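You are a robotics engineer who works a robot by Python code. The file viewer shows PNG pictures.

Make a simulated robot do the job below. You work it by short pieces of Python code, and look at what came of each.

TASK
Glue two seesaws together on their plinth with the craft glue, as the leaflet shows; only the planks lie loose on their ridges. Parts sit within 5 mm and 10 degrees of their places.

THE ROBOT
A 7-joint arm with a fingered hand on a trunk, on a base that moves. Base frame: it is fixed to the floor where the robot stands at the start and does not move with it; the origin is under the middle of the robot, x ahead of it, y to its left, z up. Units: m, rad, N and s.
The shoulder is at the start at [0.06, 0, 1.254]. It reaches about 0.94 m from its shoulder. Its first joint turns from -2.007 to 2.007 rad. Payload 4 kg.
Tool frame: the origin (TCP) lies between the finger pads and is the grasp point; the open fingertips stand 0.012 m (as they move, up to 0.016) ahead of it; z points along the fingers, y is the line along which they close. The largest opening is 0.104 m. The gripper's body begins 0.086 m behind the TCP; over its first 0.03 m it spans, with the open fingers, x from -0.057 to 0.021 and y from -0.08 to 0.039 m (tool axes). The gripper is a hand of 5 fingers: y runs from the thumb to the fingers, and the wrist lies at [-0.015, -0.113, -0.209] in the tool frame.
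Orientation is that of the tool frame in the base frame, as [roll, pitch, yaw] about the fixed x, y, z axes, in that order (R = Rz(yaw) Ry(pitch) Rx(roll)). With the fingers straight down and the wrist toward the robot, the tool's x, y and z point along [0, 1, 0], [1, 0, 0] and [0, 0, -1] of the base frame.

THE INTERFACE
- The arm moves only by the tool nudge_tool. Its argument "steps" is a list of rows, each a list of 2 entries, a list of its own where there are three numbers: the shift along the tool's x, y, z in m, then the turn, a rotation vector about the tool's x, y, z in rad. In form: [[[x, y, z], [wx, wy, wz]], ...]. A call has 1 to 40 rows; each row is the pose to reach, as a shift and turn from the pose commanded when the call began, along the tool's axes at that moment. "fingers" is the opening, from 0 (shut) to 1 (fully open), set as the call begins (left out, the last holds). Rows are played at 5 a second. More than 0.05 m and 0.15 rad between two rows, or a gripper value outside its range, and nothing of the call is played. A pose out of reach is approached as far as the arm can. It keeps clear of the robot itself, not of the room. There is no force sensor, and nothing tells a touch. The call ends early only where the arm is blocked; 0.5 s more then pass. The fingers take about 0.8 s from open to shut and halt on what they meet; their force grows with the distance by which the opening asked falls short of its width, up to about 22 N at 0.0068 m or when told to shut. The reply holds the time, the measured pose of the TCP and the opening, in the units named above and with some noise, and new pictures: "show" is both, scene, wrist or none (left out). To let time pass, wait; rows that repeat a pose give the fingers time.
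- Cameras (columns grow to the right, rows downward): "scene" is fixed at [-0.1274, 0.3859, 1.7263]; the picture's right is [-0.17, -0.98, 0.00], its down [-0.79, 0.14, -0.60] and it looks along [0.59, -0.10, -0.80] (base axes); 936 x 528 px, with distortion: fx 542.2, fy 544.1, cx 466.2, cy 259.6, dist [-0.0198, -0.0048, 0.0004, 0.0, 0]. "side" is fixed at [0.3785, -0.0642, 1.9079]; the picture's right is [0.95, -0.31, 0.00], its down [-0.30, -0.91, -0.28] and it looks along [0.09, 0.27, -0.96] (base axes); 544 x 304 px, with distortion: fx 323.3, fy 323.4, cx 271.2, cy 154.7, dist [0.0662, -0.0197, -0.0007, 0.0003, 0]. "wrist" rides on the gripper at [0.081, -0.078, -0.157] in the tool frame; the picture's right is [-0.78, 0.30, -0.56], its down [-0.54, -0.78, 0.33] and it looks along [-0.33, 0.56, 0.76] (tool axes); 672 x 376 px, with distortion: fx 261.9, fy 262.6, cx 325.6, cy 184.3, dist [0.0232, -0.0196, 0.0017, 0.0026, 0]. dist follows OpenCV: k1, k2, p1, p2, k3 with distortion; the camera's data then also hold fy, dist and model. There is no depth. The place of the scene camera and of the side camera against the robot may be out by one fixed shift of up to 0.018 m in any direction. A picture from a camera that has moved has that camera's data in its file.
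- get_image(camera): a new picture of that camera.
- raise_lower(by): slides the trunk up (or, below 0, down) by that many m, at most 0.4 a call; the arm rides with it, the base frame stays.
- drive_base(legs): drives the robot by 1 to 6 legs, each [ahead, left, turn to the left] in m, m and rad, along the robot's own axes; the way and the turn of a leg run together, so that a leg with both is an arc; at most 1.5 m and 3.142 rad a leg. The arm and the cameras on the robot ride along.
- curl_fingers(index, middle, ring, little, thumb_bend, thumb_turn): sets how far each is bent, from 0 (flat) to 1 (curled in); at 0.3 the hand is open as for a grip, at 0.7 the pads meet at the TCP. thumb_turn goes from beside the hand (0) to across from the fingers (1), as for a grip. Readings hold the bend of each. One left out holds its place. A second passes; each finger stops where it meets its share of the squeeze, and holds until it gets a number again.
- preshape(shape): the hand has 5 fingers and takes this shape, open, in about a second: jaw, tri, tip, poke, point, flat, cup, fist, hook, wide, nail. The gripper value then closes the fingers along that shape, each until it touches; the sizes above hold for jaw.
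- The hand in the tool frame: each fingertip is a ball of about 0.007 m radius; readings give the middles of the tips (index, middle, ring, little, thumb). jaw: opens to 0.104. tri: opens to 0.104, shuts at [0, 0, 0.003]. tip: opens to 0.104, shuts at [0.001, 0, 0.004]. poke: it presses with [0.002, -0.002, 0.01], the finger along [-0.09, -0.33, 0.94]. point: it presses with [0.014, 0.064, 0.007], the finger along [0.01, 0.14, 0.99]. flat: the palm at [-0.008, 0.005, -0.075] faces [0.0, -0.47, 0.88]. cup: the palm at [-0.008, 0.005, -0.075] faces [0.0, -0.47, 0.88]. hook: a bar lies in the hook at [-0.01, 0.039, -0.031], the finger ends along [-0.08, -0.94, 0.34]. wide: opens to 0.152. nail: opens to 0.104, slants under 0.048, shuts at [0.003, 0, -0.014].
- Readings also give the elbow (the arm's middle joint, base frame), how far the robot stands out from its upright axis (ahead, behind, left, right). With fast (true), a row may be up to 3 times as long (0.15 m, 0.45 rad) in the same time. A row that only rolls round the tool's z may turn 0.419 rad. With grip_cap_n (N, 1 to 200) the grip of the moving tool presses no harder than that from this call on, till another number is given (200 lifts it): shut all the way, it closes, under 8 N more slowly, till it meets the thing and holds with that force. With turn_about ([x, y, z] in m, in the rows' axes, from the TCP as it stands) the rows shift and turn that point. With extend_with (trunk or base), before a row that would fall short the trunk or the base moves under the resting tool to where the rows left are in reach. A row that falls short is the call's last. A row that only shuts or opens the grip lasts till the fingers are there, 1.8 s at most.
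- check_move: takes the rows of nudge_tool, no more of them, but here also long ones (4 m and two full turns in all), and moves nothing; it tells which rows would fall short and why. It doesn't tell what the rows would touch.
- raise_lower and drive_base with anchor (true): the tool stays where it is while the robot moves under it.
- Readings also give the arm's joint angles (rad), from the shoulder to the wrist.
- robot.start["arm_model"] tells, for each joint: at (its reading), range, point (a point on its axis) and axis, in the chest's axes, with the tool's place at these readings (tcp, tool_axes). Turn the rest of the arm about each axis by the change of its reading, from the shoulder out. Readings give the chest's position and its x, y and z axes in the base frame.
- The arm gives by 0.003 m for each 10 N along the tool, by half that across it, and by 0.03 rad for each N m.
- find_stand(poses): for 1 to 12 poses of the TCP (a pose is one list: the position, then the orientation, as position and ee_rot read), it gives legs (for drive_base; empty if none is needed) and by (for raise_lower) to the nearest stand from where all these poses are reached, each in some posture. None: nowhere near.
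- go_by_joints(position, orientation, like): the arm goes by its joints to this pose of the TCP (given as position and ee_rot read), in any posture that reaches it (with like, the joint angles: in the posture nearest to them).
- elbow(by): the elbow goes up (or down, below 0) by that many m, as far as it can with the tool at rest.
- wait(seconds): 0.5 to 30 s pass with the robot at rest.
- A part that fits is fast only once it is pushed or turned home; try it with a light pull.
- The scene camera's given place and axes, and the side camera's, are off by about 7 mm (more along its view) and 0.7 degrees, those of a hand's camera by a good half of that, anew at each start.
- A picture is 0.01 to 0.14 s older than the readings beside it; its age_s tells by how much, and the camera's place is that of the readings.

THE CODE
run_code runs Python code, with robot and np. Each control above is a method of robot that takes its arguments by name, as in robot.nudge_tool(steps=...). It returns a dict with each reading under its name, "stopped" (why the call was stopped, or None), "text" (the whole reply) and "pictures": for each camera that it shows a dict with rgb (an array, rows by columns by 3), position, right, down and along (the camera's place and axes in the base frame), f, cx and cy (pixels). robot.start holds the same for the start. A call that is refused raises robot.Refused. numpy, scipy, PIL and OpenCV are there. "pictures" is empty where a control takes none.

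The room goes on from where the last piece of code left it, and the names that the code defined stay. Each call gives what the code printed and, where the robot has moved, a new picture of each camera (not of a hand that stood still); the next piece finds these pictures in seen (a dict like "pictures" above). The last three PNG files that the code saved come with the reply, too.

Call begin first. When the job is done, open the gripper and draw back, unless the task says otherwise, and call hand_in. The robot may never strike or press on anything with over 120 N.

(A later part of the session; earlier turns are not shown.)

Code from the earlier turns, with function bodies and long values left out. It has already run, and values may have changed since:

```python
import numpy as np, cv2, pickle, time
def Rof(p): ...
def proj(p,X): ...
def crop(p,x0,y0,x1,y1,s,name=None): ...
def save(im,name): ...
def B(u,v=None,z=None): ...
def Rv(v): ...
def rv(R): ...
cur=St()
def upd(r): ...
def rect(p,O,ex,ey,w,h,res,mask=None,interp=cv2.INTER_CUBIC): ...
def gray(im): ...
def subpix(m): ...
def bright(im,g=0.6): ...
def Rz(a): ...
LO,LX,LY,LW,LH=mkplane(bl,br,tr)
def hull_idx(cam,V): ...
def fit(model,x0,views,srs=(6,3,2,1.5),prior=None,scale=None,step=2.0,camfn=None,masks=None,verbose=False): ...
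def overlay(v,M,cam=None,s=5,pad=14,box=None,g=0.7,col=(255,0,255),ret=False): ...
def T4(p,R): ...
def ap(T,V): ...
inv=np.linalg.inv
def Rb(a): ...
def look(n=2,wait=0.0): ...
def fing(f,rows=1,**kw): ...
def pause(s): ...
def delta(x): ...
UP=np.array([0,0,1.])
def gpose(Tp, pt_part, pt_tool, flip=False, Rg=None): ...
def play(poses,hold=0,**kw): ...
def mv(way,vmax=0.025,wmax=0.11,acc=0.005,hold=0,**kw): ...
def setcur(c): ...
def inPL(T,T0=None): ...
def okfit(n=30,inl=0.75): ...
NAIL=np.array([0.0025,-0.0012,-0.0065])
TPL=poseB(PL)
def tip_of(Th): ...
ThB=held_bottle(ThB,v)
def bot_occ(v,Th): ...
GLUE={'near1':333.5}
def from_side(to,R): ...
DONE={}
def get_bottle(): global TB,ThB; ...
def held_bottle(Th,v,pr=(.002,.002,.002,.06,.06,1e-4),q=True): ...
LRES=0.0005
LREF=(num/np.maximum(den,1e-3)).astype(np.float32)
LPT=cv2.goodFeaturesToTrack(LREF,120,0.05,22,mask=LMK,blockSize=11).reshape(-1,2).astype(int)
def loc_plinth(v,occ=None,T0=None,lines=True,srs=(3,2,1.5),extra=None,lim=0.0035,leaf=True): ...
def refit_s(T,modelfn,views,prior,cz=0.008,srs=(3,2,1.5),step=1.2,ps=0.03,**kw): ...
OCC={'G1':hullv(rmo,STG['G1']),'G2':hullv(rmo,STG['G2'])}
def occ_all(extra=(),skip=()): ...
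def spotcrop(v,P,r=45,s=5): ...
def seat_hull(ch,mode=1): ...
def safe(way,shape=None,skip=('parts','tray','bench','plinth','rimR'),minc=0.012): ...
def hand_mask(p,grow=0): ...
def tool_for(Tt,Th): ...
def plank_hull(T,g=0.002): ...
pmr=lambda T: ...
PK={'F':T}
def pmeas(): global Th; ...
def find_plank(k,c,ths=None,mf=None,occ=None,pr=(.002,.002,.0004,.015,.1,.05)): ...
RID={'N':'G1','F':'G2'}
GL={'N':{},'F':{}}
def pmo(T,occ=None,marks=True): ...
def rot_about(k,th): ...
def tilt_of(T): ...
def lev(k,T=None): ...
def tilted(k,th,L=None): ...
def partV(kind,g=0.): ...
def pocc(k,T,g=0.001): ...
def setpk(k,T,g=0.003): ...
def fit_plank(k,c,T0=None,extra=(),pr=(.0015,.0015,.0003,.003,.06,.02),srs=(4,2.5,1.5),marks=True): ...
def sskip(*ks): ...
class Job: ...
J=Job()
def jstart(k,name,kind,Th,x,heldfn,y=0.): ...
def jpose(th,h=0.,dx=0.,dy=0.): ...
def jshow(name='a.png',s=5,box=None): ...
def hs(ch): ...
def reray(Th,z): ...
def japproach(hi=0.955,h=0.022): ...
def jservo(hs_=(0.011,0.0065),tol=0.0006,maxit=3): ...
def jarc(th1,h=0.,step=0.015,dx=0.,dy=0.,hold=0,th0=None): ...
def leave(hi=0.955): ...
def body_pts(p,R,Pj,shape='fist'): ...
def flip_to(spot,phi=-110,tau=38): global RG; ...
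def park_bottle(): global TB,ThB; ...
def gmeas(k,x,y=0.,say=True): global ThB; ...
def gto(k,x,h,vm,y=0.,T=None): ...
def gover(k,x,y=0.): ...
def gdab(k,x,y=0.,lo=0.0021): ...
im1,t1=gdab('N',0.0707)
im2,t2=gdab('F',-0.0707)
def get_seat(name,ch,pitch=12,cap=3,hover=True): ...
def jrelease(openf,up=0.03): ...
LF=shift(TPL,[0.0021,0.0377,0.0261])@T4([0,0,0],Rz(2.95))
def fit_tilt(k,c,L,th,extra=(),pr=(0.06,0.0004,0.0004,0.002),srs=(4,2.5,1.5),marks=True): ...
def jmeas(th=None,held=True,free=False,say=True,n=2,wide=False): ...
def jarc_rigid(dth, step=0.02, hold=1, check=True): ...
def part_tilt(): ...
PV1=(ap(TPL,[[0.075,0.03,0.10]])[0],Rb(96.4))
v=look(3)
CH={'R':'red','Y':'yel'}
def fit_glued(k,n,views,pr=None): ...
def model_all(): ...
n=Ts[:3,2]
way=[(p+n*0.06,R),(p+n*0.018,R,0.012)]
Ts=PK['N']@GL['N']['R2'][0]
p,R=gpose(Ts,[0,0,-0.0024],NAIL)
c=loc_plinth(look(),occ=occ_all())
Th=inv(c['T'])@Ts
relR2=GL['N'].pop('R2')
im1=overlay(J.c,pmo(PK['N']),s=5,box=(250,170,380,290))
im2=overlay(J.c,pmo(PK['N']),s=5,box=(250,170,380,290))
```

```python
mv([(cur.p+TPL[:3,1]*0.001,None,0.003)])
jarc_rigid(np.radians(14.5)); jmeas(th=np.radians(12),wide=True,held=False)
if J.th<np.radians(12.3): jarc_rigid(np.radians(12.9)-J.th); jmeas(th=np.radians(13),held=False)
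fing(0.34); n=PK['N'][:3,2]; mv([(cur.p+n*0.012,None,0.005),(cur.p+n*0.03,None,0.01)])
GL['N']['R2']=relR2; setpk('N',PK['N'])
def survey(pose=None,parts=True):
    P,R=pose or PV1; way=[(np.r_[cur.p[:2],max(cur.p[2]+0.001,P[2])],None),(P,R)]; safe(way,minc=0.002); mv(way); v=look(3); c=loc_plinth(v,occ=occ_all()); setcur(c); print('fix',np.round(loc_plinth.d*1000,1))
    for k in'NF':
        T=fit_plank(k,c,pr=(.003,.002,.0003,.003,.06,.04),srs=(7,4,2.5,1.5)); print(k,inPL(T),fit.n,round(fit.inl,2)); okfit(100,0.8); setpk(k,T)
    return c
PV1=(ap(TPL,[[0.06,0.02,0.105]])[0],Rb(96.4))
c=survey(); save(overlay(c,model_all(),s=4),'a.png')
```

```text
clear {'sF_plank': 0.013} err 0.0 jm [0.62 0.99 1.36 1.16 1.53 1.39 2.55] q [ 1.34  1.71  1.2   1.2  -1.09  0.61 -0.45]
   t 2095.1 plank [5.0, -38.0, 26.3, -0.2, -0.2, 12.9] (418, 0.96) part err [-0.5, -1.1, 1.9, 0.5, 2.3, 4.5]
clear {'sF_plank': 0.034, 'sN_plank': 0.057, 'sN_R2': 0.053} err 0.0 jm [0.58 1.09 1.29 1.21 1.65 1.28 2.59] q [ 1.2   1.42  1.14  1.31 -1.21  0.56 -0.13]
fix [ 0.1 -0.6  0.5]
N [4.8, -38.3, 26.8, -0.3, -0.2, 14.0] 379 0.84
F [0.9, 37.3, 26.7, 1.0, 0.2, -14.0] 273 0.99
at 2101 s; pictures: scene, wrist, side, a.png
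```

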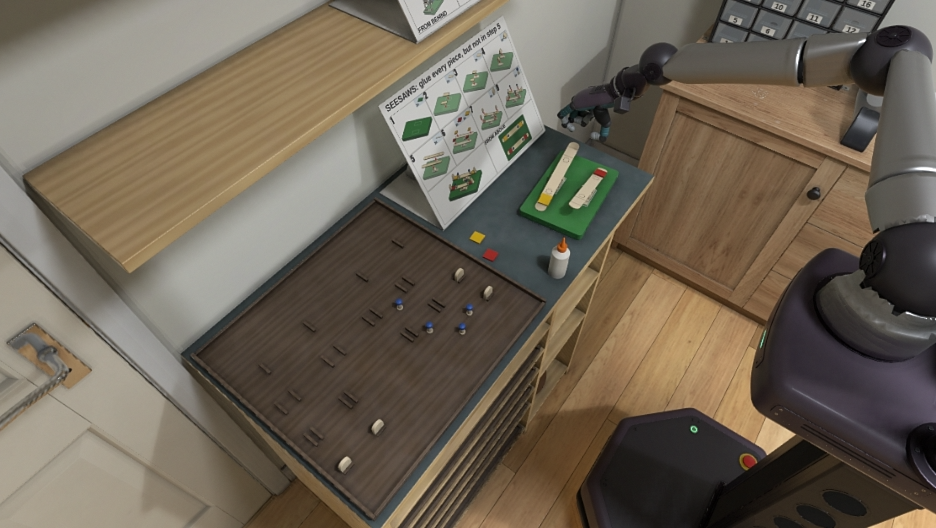

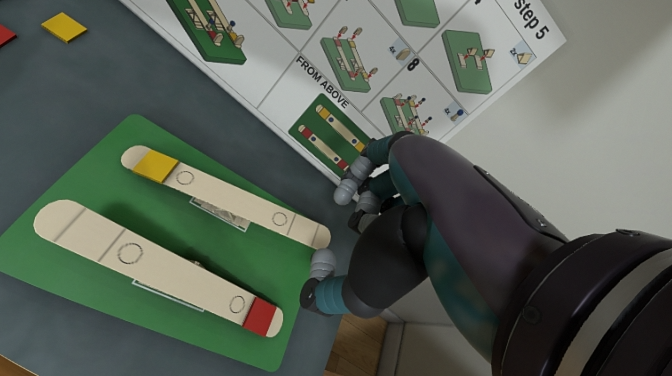

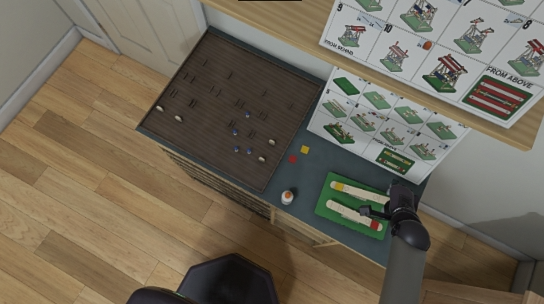

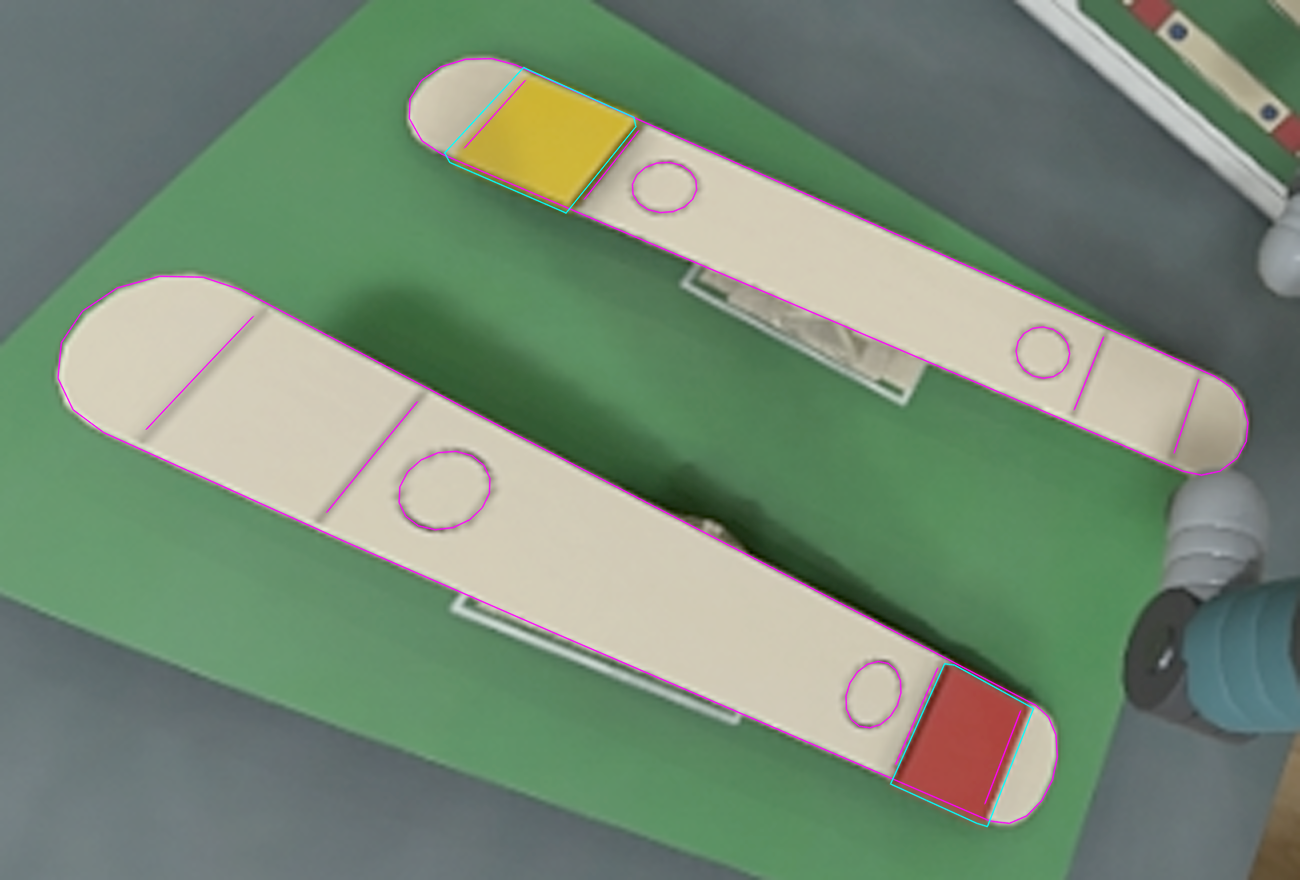

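```python
def upd_from_side(k):
    # the gluing pose sees heights well: take tilt and height from it
    D=inv(PK[k])@gmeas.T; setpk(k,PK[k]@delta(np.r_[D[:3,3]*[0.5,0.3,1],rv(D[:3,:3])*[0,1,0.3]]))
def gmeas(k,x,y=0.,say=True,pr=(.0005,.0005,.0007,.002,.015,.004)):
    global ThB
    v=look(); ThB=held_bottle(ThB,v); bo=bot_occ(v,ThB); c=loc_plinth(v,occ=occ_all(bo)); setcur(c); nl=(fit.n,loc_plinth.nl)
    try: T=fit_plank(k,c,PK[k],extra=bo,pr=pr,srs=(3,2,1.5),marks=False); n=(fit.n,round(fit.inl,2))
    except Exception as e: T=PK[k]; n=None
    tp=ap(c['T'],[tip_of(ThB)]); e0=(ap(inv(PK[k]),tp)[0]-[x,y,0])*1000; e1=(ap(inv(T),tp)[0]-[x,y,0])*1000
    if say: print('   t %.1f tip err'%cur.t,np.round(e0,1),'by plank',np.round(e1,1),n,nl,'plank',inPL(T))
    gmeas.T=T; gmeas.e=e1/1000; gmeas.e0=e0/1000; gmeas.n=n; return c
def gdab(k,x,y=0.,lo=0.0021):
    if gmeas.n and gmeas.n[0]>100: upd_from_side(k)
    gto(k,x,0.013,0.012,y); gdab.c13=gmeas(k,x,y)
    if gmeas.n and gmeas.n[0]>100: upd_from_side(k)
    gto(k,x,0.006,0.006,y); gmeas(k,x,y)
    dz=np.clip(gmeas.e0[2]-gmeas.e[2],-0.0012,0.0012)*0.7
    for i in range(4):
        gto(k,x,lo+dz,0.004,y); pause(0.5); gdab.c=gmeas(k,x,y)
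        if gmeas.e0[2]-dz<0.0027: break
    t=cur.t; gto(k,x,0.034,0.012,y); c=gmeas(k,x,y,say=False); P=ap(PK[k],[[x,y,0]])[0]
    im=np.hstack([spotcrop(cc,P,40,5) for cc in(gover.c,gdab.c,c)]); return im,t
ZSAFE=0.94
get_bottle()
flip_to(ap(PK['F'],[[0.0707,0,0]])[0]); c=gover('F',0.0707)
im1,t1=gdab('F',0.0707); GLUE['Y2']=t1; cs1=gdab.c13
gover('N',-0.0707); im2,t2=gdab('N',-0.0707); GLUE['R1']=t2; cs2=gdab.c13
save(np.vstack([im1,im2]),'a.png'); save(bright(cs1['rgb'],0.8),'b.png'); save(bright(cs2['rgb'],0.8),'c.png')
```

```text
clear {'bench': 0.044, 'plinth': 0.067, 'bottle': 0.041, 'sF_plank': 0.072} err 0.0001 jm [0.56 0.87 1.42 0.28 1.67 0.31 2.4 ] q [ 1.03  1.83  0.5   2.12 -0.56 -1.69  0.51]
bottle at [0.2748, 0.4242, 0.8198]
clear {'bench': 0.055, 'tray': 0.079, 'rimR': 0.078, 'sN_plank': 0.068, 'sF_plank': 0.069} err 0.0 jm [0.94 0.94 1.77 0.39 2.46 0.39 1.51] q [ 0.41  1.04 -0.07  1.57 -0.3  -0.66 -1.49]
clear {'bench': 0.076, 'plinth': 0.055, 'sN_plank': 0.047, 'sF_plank': 0.01} err 0.0001 jm [1.55 1.35 2.48 1.07 2.56 1.27 1.49] q [ 0.4   1.19 -0.08  1.51 -0.26 -0.74 -1.52]
Traceback (most recent call last):
  File "code176", line 25, in <module>
    flip_to(ap(PK['F'],[[0.0707,0,0]])[0]); c=gover('F',0.0707)
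                                              ~~~~~^^^^^^^^^^^^
  File "code164", line 37, in gover
    safe(way+[(ap(PK[k],[[x,y,0.004]])[0]-o,RG)],'bot',skip=('parts','bottle'),minc=0.003); mv(way,vmax=0.03); gover.c=gmeas(k,x,y); return gover.c
                                                                                                                       ~~~~~^^^^^^^
  File "code176", line 6, in gmeas
    v=look(); ThB=held_bottle(ThB,v); bo=bot_occ(v,ThB); c=loc_plinth(v,occ=occ_all(bo)); setcur(c); nl=(fit.n,loc_plinth.nl)
                                                           ~~~~~~~~~~^^^^^^^^^^^^^^^^^^^
  File "code77", line 41, in loc_plinth
    x=fit(lambda x:M,np.zeros(6),[v],srs=srs,prior=[.0005]*3+[.0005]*3,camfn=lambda k,x:fixcam(v,x),step=2.5); data=fit.data; loc_plinth.nl=0
RuntimeError: no edges
at 2125 s; pictures: scene, wrist, side
```

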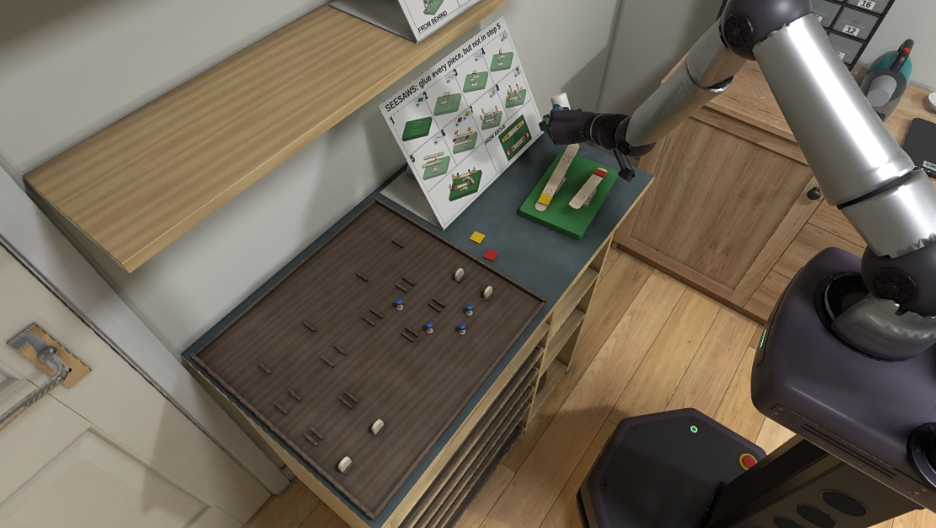

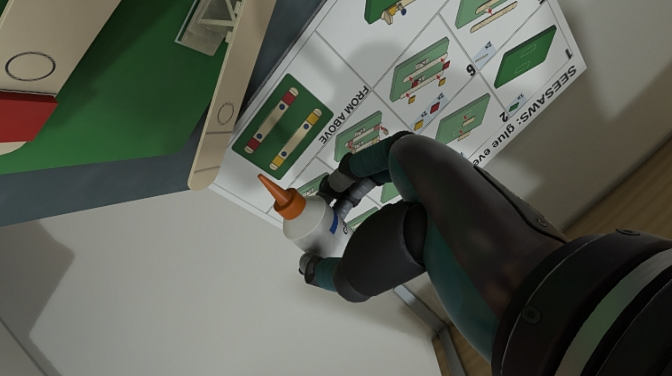

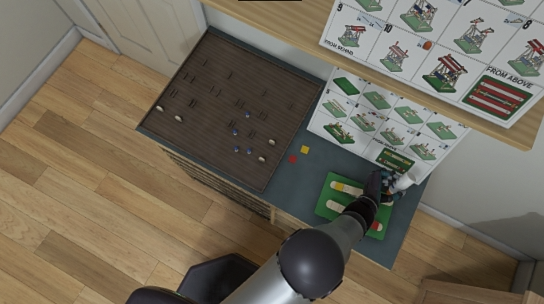

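```python
src=open('lib5.py').read(); i=src.index('nr=np.c_[t[:,1]'); print(src[i-50:i+1500]); print(fit.__code__.co_filename)
v=look(); 
for k,o in OCC.items():
    cc=(o-v['position'])@Rof(v); print(k,cc[:,2].min().round(3),np.abs(proj(v,o)).max().round())
```

```text
=np.linalg.norm(t,axis=1)[:,None]
                nr=np.c_[t[:,1],-t[:,0]]; H,Wd=masks[k].shape; cc=(P-cam['position'])@Rof(cam)
                ok=(uv[:,0]>3)&(uv[:,0]<Wd-4)&(uv[:,1]>3)&(uv[:,1]<H-4)&(np.hypot(cc[:,0],cc[:,1])<1.6*cc[:,2])
                mk=masks[k]
                if m.get('occ'):
                    mk=mk.copy()
                    for O in m['occ']:
                        if ((O-cam['position'])@np.array(cam['along'])).min()>0.02:
                            hp=cv2.convexHull(np.round(proj(cam,O)).astype(np.int32)); cv2.fillConvexPoly(mk,hp,0); cv2.polylines(mk,[hp],True,0,m.get('og',3))
                ok[ok]=mk[np.round(uv[ok,1]).astype(int),np.round(uv[ok,0]).astype(int)]>0
                if not ok.any(): continue
                off,good=search(chan(v,m.get('ch','lum')),uv[ok],nr[ok],sr,m.get('mode',1),m.get('thr',4))
                sel=np.where(ok)[0][good]
                if len(sel): data.append((k,mi,i[sel],j[sel],s[sel],uv[sel]+nr[sel]*off[good,None],nr[sel],m.get('w',1.),m.get('bias',0.)))
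        if not data: raise RuntimeError('no edges')
        s_=least_squares(f,x,x_scale=np.minimum(prior,0.01) if scale is 
<string>
G2 0.126 266.0
G1 0.056 155.0
PF 0.098 346.0
PN 0.027 6091.0
Y1 0.096 343.0
R2 0.073 156.0
at 2125 s; pictures: none, as the robot has not moved
```

```python
def proj(p,X):
    X=np.atleast_2d(np.array(X,float)); c=(X-np.array(p['position']))@Rof(p); z=np.maximum(c[:,2],1e-3)
    x=c[:,0]/z; y=c[:,1]/z; k1,k2,p1,p2,k3=p['dist']; r2=x*x+y*y; s=np.minimum(1,np.sqrt(2.8/np.maximum(r2,1e-9))); xs,ys=x*s,y*s; r2=r2*s*s
    g=1+k1*r2+k2*r2*r2+k3*r2**3; xd=(xs*g+2*p1*xs*ys+p2*(r2+2*xs*xs))/s; yd=(ys*g+p1*(r2+2*ys*ys)+2*p2*xs*ys)/s
    uv=np.c_[p['f']*xd+p['cx'],p.get('fy',p['f'])*yd+p['cy']]; return uv[0] if len(uv)==1 else uv
fs_=src[src.index('def fit('):src.index('def overlay(')]
fs_=fs_.replace("""                if cc[:,2].min()<0.02: continue
                idx=hull_idx(cam,V) if isinstance(m['idx'],str) else m['idx']
""","""                fr=np.where(cc[:,2]>0.02)[0]
                if len(fr)<2 or (isinstance(m['idx'],str) and len(fr)<3): continue
                if isinstance(m['idx'],str): idx=[(fr[a],fr[b]) for a,b in hull_idx(cam,V[fr])]
                else: idx=[(a,b) for a,b in m['idx'] if cc[a,2]>0.02 and cc[b,2]>0.02]
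""").replace("""                        if ((O-cam['position'])@np.array(cam['along'])).min()>0.02:
""","""                        O=O[(O-cam['position'])@np.array(cam['along'])>0.02]
                        if len(O)>=3:
""")
exec(fs_)
def plank_outline(z,L=0.2,w=0.025,n=9):
    a=np.linspace(-np.pi/2,np.pi/2,n); r=w/2
    e=np.vstack([np.c_[L/2-r+r*np.cos(a),r*np.sin(a),np.full(n,z)],np.c_[np.linspace(0.06,-0.06,5),np.full(5,r-1e-6),np.full(5,z)]])
    return np.vstack([e,e*[-1,-1,1]])
def leaf_matches(v,occ=()):
    mk=hand_mask(v,2).copy()
    for O in occ:
        O=O[(O-v['position'])@v['along']>0.02]
        if len(O)>=3: cv2.fillConvexPoly(mk,cv2.convexHull(proj(v,O).astype(np.int32)),0)
    im,m=rect(v,LO,LX,LY,LW,LH,LRES,mk,cv2.INTER_LINEAR); g=gray(im); m=cv2.erode(m.astype(np.uint8),np.ones((37,37),np.uint8)); X=[];U=[]; hw,sr=14,7
    for x,y in LPT:
        if not m[y,x]: continue
        s=subpix(cv2.matchTemplate(g[y-hw-sr:y+hw+sr+1,x-hw-sr:x+hw+sr+1],LREF[y-hw:y+hw+1,x-hw:x+hw+1],cv2.TM_CCOEFF_NORMED))
        if s and s[2]>0.8: X.append(LO+(x+.5)*LRES*LX+(y+.5)*LRES*LY); U.append(LO+(s[0]+x-sr+.5)*LRES*LX+(s[1]+y-sr+.5)*LRES*LY)
    return (np.array(X),np.atleast_2d(proj(v,np.array(U)))) if X else (np.zeros((0,3)),np.zeros((0,2)))
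def overlay(v,M,cam=None,s=5,pad=14,box=None,g=0.7,col=(255,0,255),ret=False):
    cam=cam or v; fr=lambda V:np.where((V-cam['position'])@np.array(cam['along'])>0.02)[0]
    if box is None:
        U=np.vstack([np.atleast_2d(proj(cam,m['V'][fr(m['V'])])) for m in M if len(fr(m['V']))]); H,Wd=v['rgb'].shape[:2]
        box=(int(np.clip(U[:,0].min()-pad,0,Wd-10)),int(np.clip(U[:,1].min()-pad,0,H-10)),int(np.clip(U[:,0].max()+pad,10,Wd)),int(np.clip(U[:,1].max()+pad,10,H)))
    im=bright(crop(v,*box,s),g)
    for m in M:
        V=m['V']; f=fr(V)
        if len(f)<3: continue
        idx=[(f[a],f[b]) for a,b in hull_idx(cam,V[f])] if isinstance(m['idx'],str) else [(a,b) for a,b in m['idx'] if a in f and b in f]
        for i,j in idx:
            t=np.linspace(0,1,12)[:,None]; uv=proj(cam,V[i]*(1-t)+V[j]*t)
            if np.abs(uv).max()<3000: cv2.polylines(im,[(((uv-box[:2])+0.5)*s*16-8).astype(np.int32)],False,m.get('col',col),1,cv2.LINE_AA,4)
    return im
for k in'NF': setpk(k,PK[k])
gover.c=c=gmeas('F',0.0707); print(np.round(loc_plinth.d*1000,1)); save(overlay(c,model_all(),s=4,box=(0,0,330,260)),'a.png')
```

```text
t 2125.5 tip err [-1.7 -2.1 35.7] by plank [-2.4 -3.2 36.4] (271, 0.99) (72, 49) plank [1.7, 38.2, 26.3, 1.0, -0.0, -14.0]
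[-1.9  0.1  0.3]
at 2125 s; pictures: a.png
```

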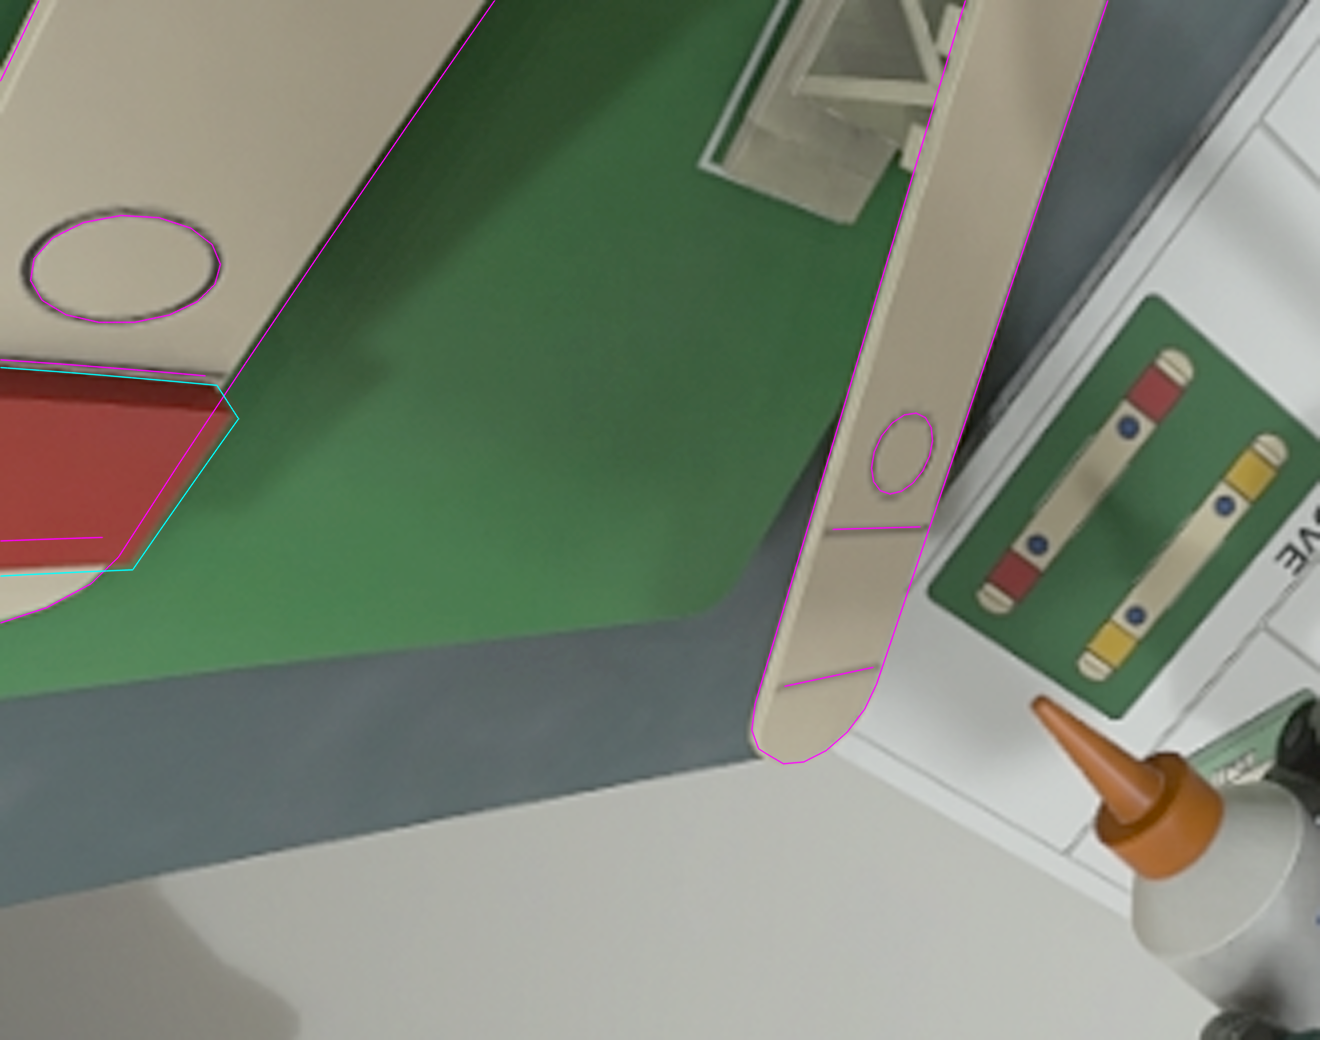

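```python
im1,t1=gdab('F',0.0707); GLUE['Y2']=t1; cs1=gdab.c13
gover('N',-0.0707); im2,t2=gdab('N',-0.0707); GLUE['R1']=t2; cs2=gdab.c13
save(np.vstack([im1,im2]),'a.png')
```

```text
t 2126.6 tip err [-0.6  0.7 12.9] by plank [-1.3 -0.3 12.9] (293, 0.99) (96, 47) plank [2.1, 38.5, 26.3, 1.0, -0.0, -14.0]
   t 2127.4 tip err [ 0.2 -0.7  5.5] by plank [-0.2 -1.7  5.7] (279, 0.99) (108, 48) plank [2.1, 38.7, 26.2, 1.1, -0.0, -14.0]
   t 2128.6 tip err [1.3 0.6 1. ] by plank [ 0.9 -0.4  2.1] (281, 0.98) (113, 47) plank [2.1, 38.8, 26.2, 1.0, -0.1, -13.2]
clear {'bench': 0.076, 'plinth': 0.055, 'sN_plank': 0.012, 'sF_plank': 0.061, 'sF_Y1': 0.06} err 0.0002 jm [1.57 1.26 2.47 0.65 2.6  0.96 1.35] q [ 0.2   1.1  -0.07  1.94  0.02 -1.05 -1.66]
   t 2133.5 tip err [-1.5 -0.3 35.7] by plank [-0.6 -0.6 36.9] (196, 1.0) (185, 38) plank [3.9, -38.3, 26.1, -0.5, -0.2, 13.7]
   t 2134.7 tip err [-0.7 -0.6 12.6] by plank [-1.2 -0.3 12.2] (196, 0.97) (211, 27) plank [4.7, -38.6, 26.1, -0.3, -0.1, 13.8]
   t 2135.6 tip err [1.5 0.9 6.6] by plank [1.1 1.2 6.4] (203, 0.99) (208, 27) plank [4.9, -38.6, 26.2, -0.4, -0.1, 13.9]
   t 2136.8 tip err [-0.2 -1.1  3.2] by plank [-0.6 -0.9  3. ] (190, 0.97) (208, 26) plank [4.9, -38.6, 26.2, -0.4, -0.1, 13.9]
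   t 2137.9 tip err [ 0.4 -0.2  1.9] by plank [ 0. -0.  2.] (193, 0.96) (205, 26) plank [4.8, -38.6, 26.1, -0.4, -0.2, 13.7]
at 2139 s; pictures: scene, wrist, side, a.png
```

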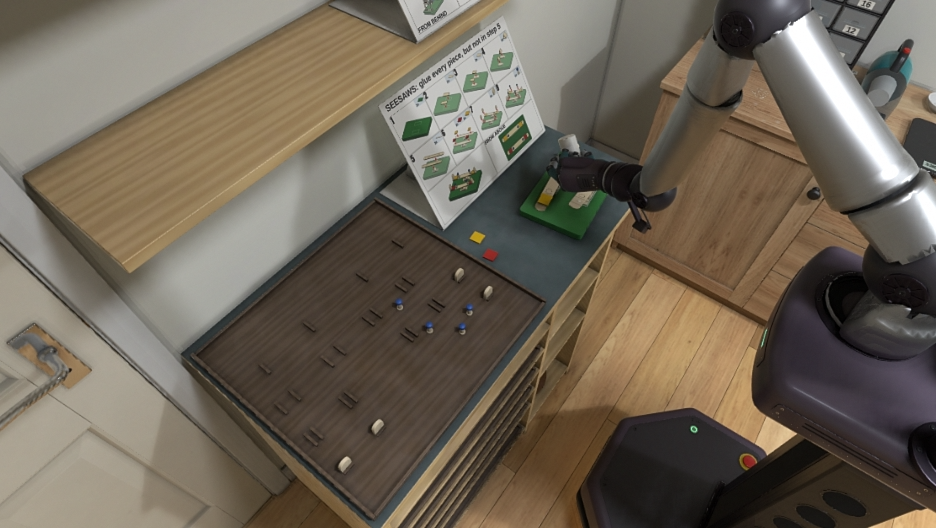

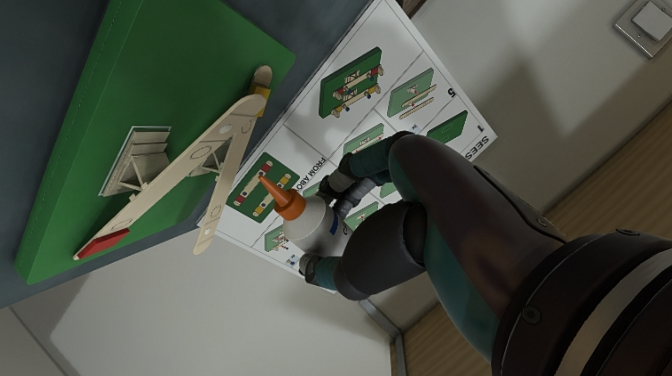

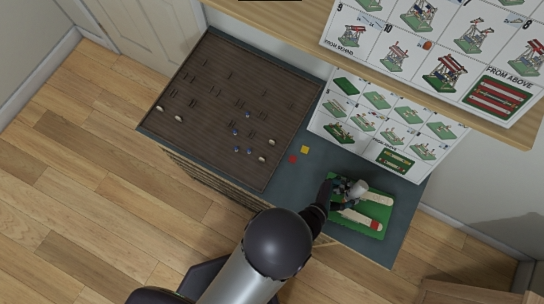

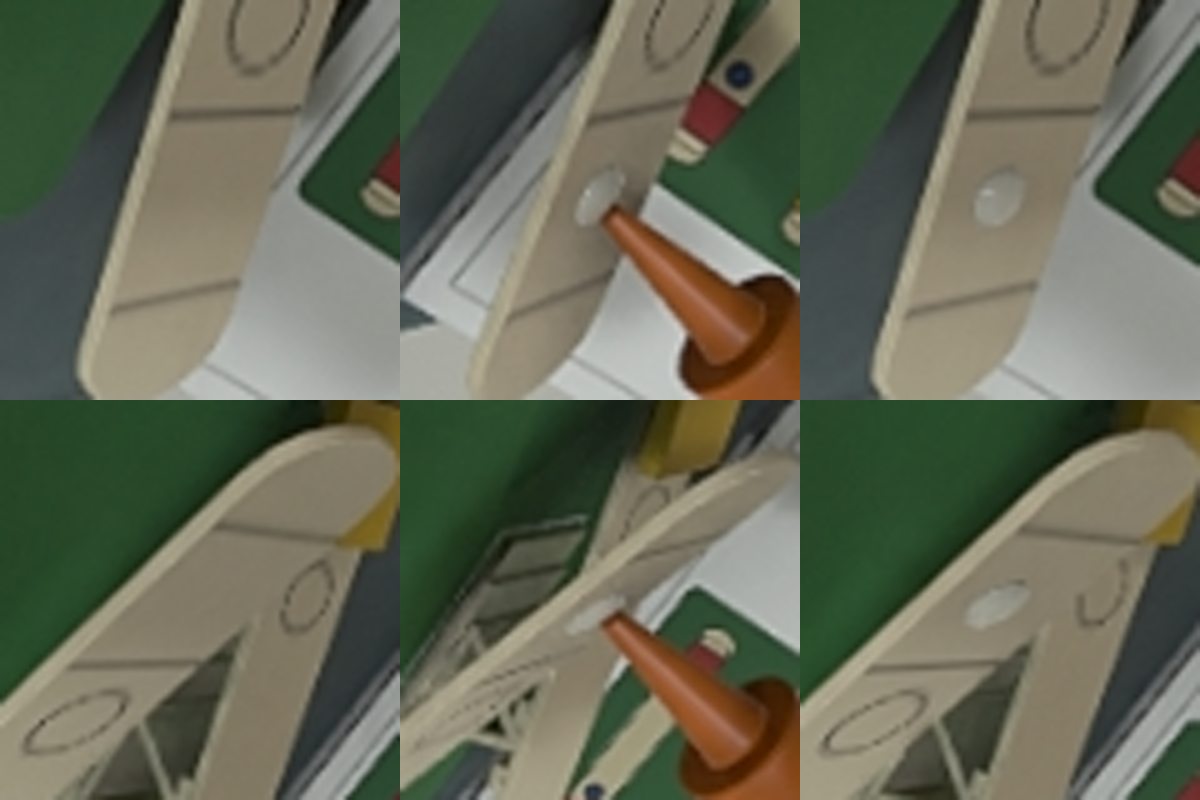

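```python
def jline(h,gain=0.8,vm=0.003,hold=1):
    # straight move, no turn: to height h over the plank, taking out most of the side error
    e=J.e[:3,3]; T=PK[J.k]; mv([(cur.p+T[:3,:3]@np.array([-gain*e[0],-gain*e[1],h-e[2]]),None,vm)],hold=hold)
def jtouch(push=0.002,tol=0.0008):
    jline(0.0025,hold=0); jmeas(free=True)
    for i in range(2):
        e=J.e[:3,3]
        if np.hypot(e[0],e[1])<tol: break
        jline(max(0.002,e[2]-0.0003),hold=0); jmeas(free=True)
    J.th0=J.th; jline(-push,gain=0.5); J.t0=cur.t; jmeas(th=J.th+J.s*push*0.7/abs(J.rel[0,3]))
def tipimg(): return overlay(J.c,pmo(PK[J.k]),s=5,box=(255,170,385,290))
park_bottle()
from_side(B(0.27,0.58,0.97),Rb(96.4)); upd(robot.preshape(shape='nail'))
Th=get_seat('Y2','yel',pitch=0,cap=4)
jstart('F','Y2','seat',Th,0.0705,hs('yel'))
japproach(hi=0.96); jservo(maxit=0); jtouch(); jshow('a.png')
```

```text
clear {'bench': 0.015, 'tray': 0.06, 'plinth': 0.062, 'rimR': 0.059, 'sN_plank': 0.058} err 0.0 jm [1.01 0.93 1.82 0.41 2.51 0.38 1.35] q [ 0.91  1.77  0.64  2.07 -0.35 -1.62  0.48]
parked [0.2765, 0.4225, 0.8202, 0.0, -0.9, -0.0] 191 0.91 t 2152.7
clear {'bench': 0.066, 'bottle': 0.042} err 0.0001 jm [0.51 0.98 1.32 0.28 1.16 0.3  2.1 ] q [ 0.73  1.21  1.    1.53 -1.7   0.55  0.9 ]
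clear {'leaflet': 0.035, 'bottle': 0.07} err 0.0 jm [1.35 1.26 1.72 1.19 0.94 1.58 1.87] q [ 0.51  1.44  0.74  1.27 -1.92  0.35  1.13]
hover [0.2514, 0.609, 0.8235, 7.3, 0.1, 0.1] 76 0.25
down [0.1 1.3 2.2]
w 0.0211 0.0193 [[2.7, 17.1, -12.7], [3.0, -19.1, -14.4]]
held [ 2.9 -1.4 -8.8] [ 0.6 -6.  -0.3] 75 0.06 1.0 s -0.021 mid [  2.8  -1.  -13.6]
clear {'leaflet': 0.054, 'sN_plank': 0.063, 'sN_R2': 0.061} err 0.0 jm [0.88 1.28 1.57 1.2  1.04 1.54 1.93] q [ 1.06  1.42  0.95  1.23 -1.32  0.41 -0.04]
held [2.1, -1.9, -8.9] [-1.2, -7.7, 2.0] 79 [1.8, -0.7, -13.4]
   t 2174.5 plank [1.0, 37.3, 26.7, 0.8, 0.1, -14.2] (289, 0.96) part err [2.1, -0.3, 21.1, 2.4, -1.8, -1.4]
held [2.1, -1.9, -8.8] [-0.3, -8.7, 2.0] 72 [1.8, -0.7, -13.4]
   t 2175.4 plank [1.0, 37.3, 26.4, 0.8, 0.1, -14.1] (271, 0.98) part err [0.0, 0.1, 11.7, 0.2, 0.9, -1.2]
held [2.8, -1.5, -8.7] [0.9, -8.8, -0.4] 70 [2.4, -0.9, -14.0]
   t 2176.3 plank [1.2, 37.6, 26.4, 1.0, 0.0, -14.0] (256, 0.96) part err [-1.0, 0.3, 6.5, -2.9, 1.2, -0.2]
held [2.8, -1.5, -8.8] [0.9, -9.1, -0.5] 68 [2.4, -0.9, -14.0]
   t 2177.7 plank [1.1, 37.5, 26.4, 0.9, 0.1, -14.0] (264, 0.95) part err [-0.7, 0.3, 2.9, -2.9, 1.3, -0.6]
held [2.8, -1.5, -8.8] [1.1, -9.7, -0.5] 70 [2.4, -0.9, -14.0]
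   t 2178.4 plank [1.0, 37.4, 26.3, 1.0, 0.0, -10.9] (277, 0.96) part err [-0.5, 0.2, 2.6, -3.0, 1.7, -4.2]
at 2178 s; pictures: scene, wrist, side, a.png
```

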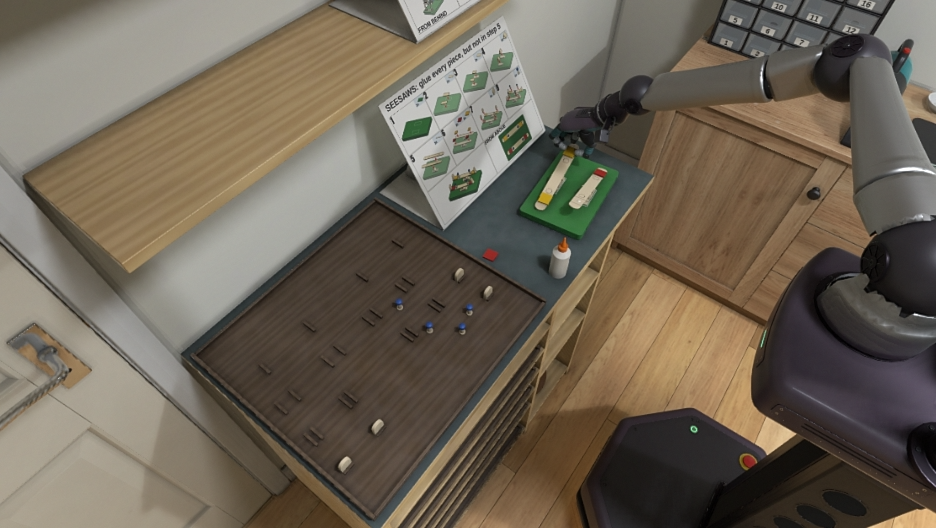

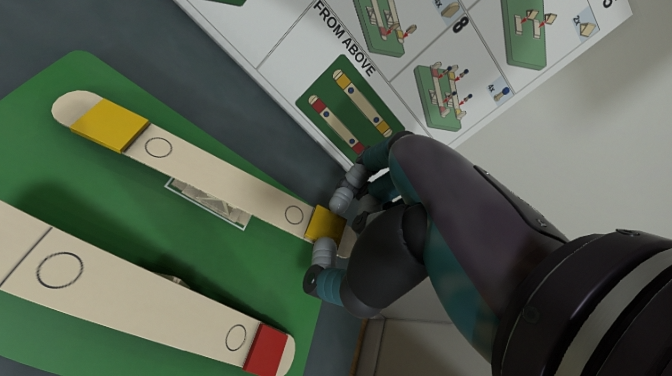

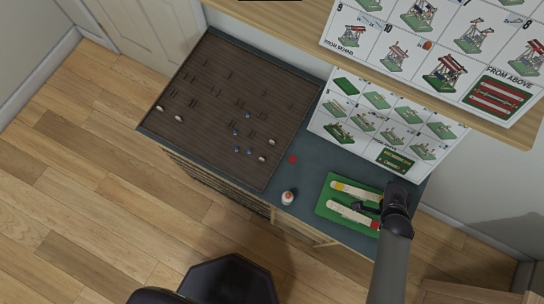

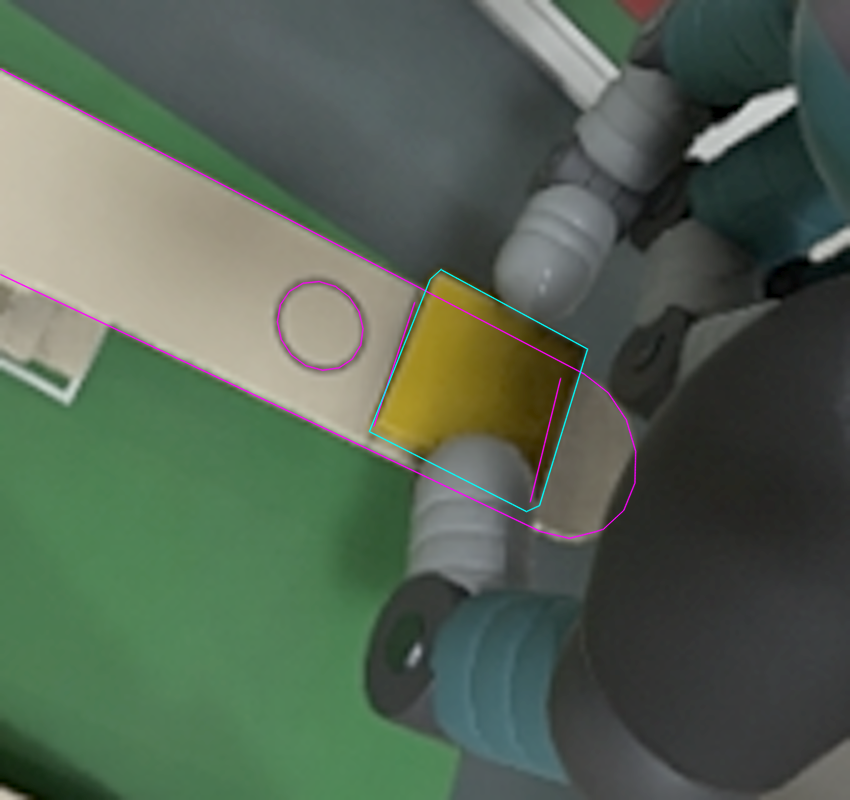

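```python
J.z0=-0.0077; J.Th=reray(J.Th,J.z0)
p,R=jpose(np.radians(-12.0),0,0,-0.0002); mv([(p,R,0.004)],hold=0); jmeas(th=np.radians(-12)); 
pause(5); jmeas(); im1=tipimg(); th_=J.th
n=PK[J.k][:3,2]; mv([(cur.p+n*0.0055,None,0.003)],hold=2); jmeas(th=J.th-0.03,wide=True); im2=tipimg(); save(np.hstack([im1,im2]),'a.png')
```

```text
held [2.4, -0.8, -7.7] [2.0, -11.4, -0.5] 73 [2.4, -0.9, -14.0]
   t 2179.8 plank [-0.2, 37.4, 26.2, -1.2, 0.5, -9.7] (286, 0.96) part err [0.5, 2.4, 1.2, 2.2, 0.6, -3.9]
held [2.4, -0.9, -7.7] [2.3, -11.8, -0.5] 74 [2.4, -0.9, -14.0]
   t 2184.9 plank [-0.2, 37.5, 26.1, -0.9, 0.4, -9.5] (262, 0.98) part err [0.3, 2.1, 1.5, 1.8, 0.9, -4.4]
held [2.4, -0.9, -7.7] [2.1, -11.9, -0.4] 73 [2.4, -0.9, -14.0]
   t 2185.7 plank [-0.6, 37.3, 26.0, -1.2, 0.5, -13.6] (252, 0.96) part err [2.1, 1.9, 1.8, 2.2, 0.8, -0.4]
at 2186 s; pictures: scene, wrist, side, a.png
```

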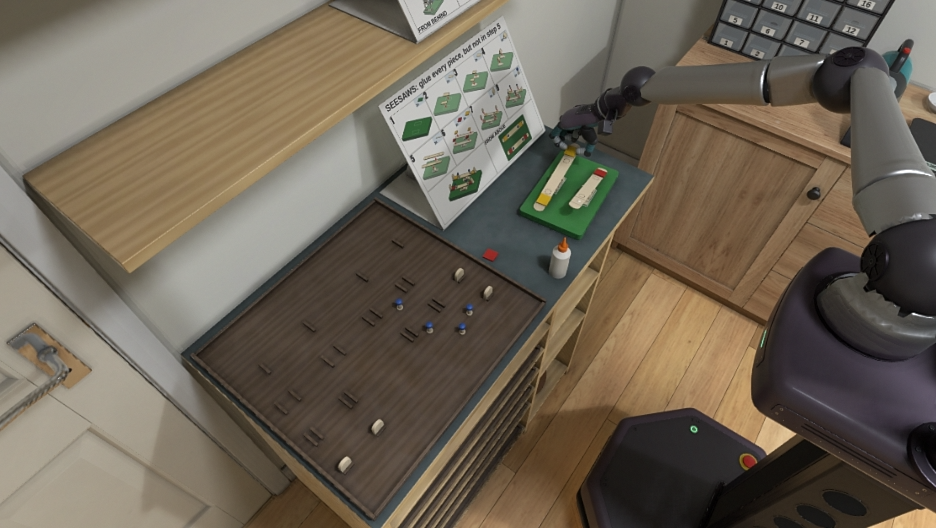

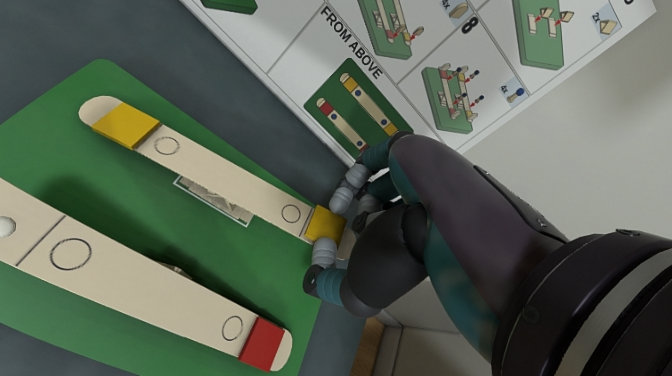

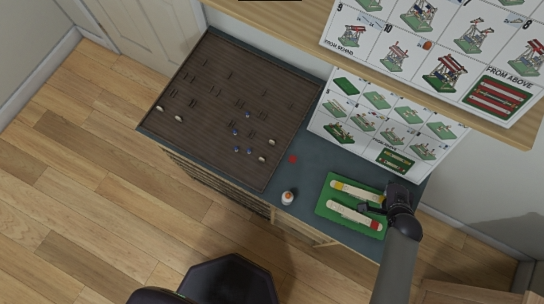

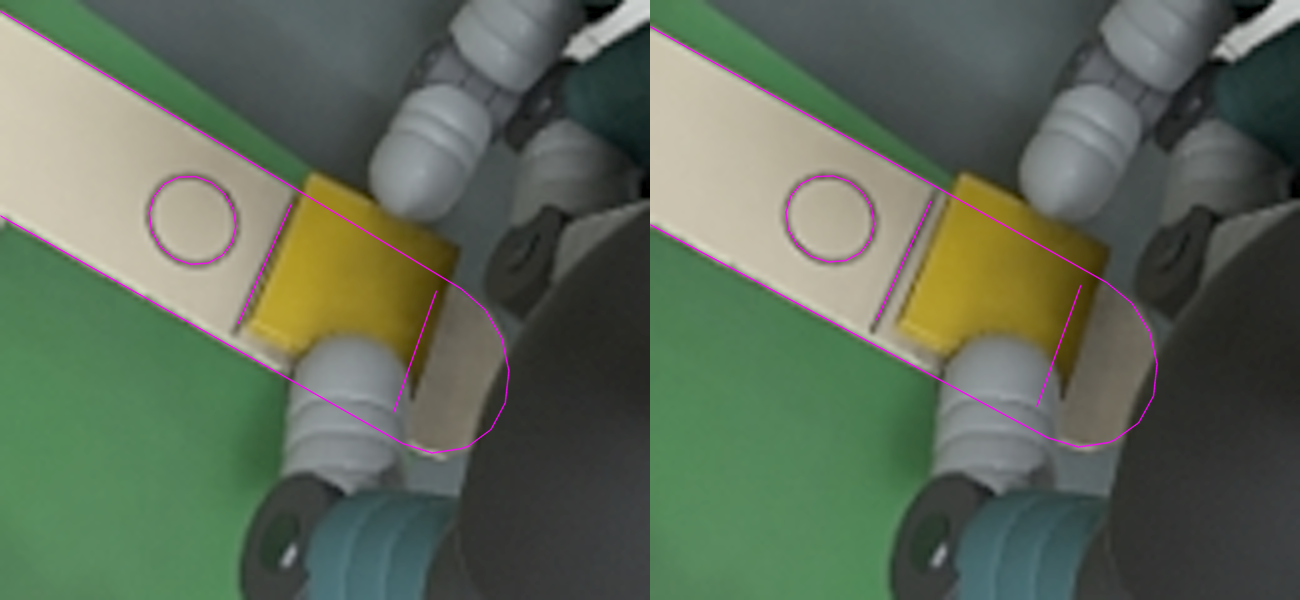

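```python
J.L=lev('F')
def jalign(h,pre=0.0):
    T=tilted(J.k,J.th,J.L)@J.rel@T4([0,0,h],Rv([0,J.s*pre,0])); p,R=tool_for(T,J.Th); mv([(p,R,0.004)]); jmeas(free=True)
jalign(0.004,0.02)
for i in range(2):
    e=J.e[:3,3]
    if np.hypot(e[0],e[1])<0.0007: break
    jline(max(0.0025,e[2]-0.0005),hold=0); jmeas(free=True)
th0=J.th
for i in range(4):
    e=J.e[:3,3]; jline(min(e[2]-0.0012,0.0008),gain=0.4,hold=0); jmeas(th=J.th+0.005)
    if J.th-th0>np.radians(0.5): break
jshow('a.png')
```

```text
held [2.5, -0.9, -7.7] [2.3, -12.0, -0.3] 74 [2.4, -0.9, -14.0]
   t 2186.8 plank [-0.5, 37.3, 26.1, -1.2, 0.6, -13.7] (246, 0.98) part err [0.4, 0.6, 3.8, 0.2, 0.4, 1.0]
held [2.5, -0.9, -7.7] [2.3, -12.1, -0.3] 74 [2.4, -0.9, -14.0]
   t 2187.6 plank [-0.6, 37.3, 26.1, -1.2, 0.6, -13.8] (247, 0.98) part err [-0.3, 0.8, 1.1, 0.2, 0.3, 0.9]
held [2.4, -0.9, -7.7] [2.3, -11.7, -0.4] 74 [2.4, -0.9, -14.0]
   t 2188.1 plank [-0.6, 37.3, 26.0, -1.2, 0.6, -13.4] (244, 0.96) part err [0.1, 0.4, 0.5, 0.0, 0.3, 0.9]
held [2.4, -0.9, -7.7] [2.4, -11.3, -0.3] 74 [2.4, -0.9, -14.0]
   t 2188.6 plank [-0.4, 37.3, 26.1, -1.2, 0.5, -12.1] (249, 0.96) part err [-0.0, -0.0, 0.8, 0.2, 0.4, 0.0]
at 2189 s; pictures: scene, wrist, side, a.png
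```

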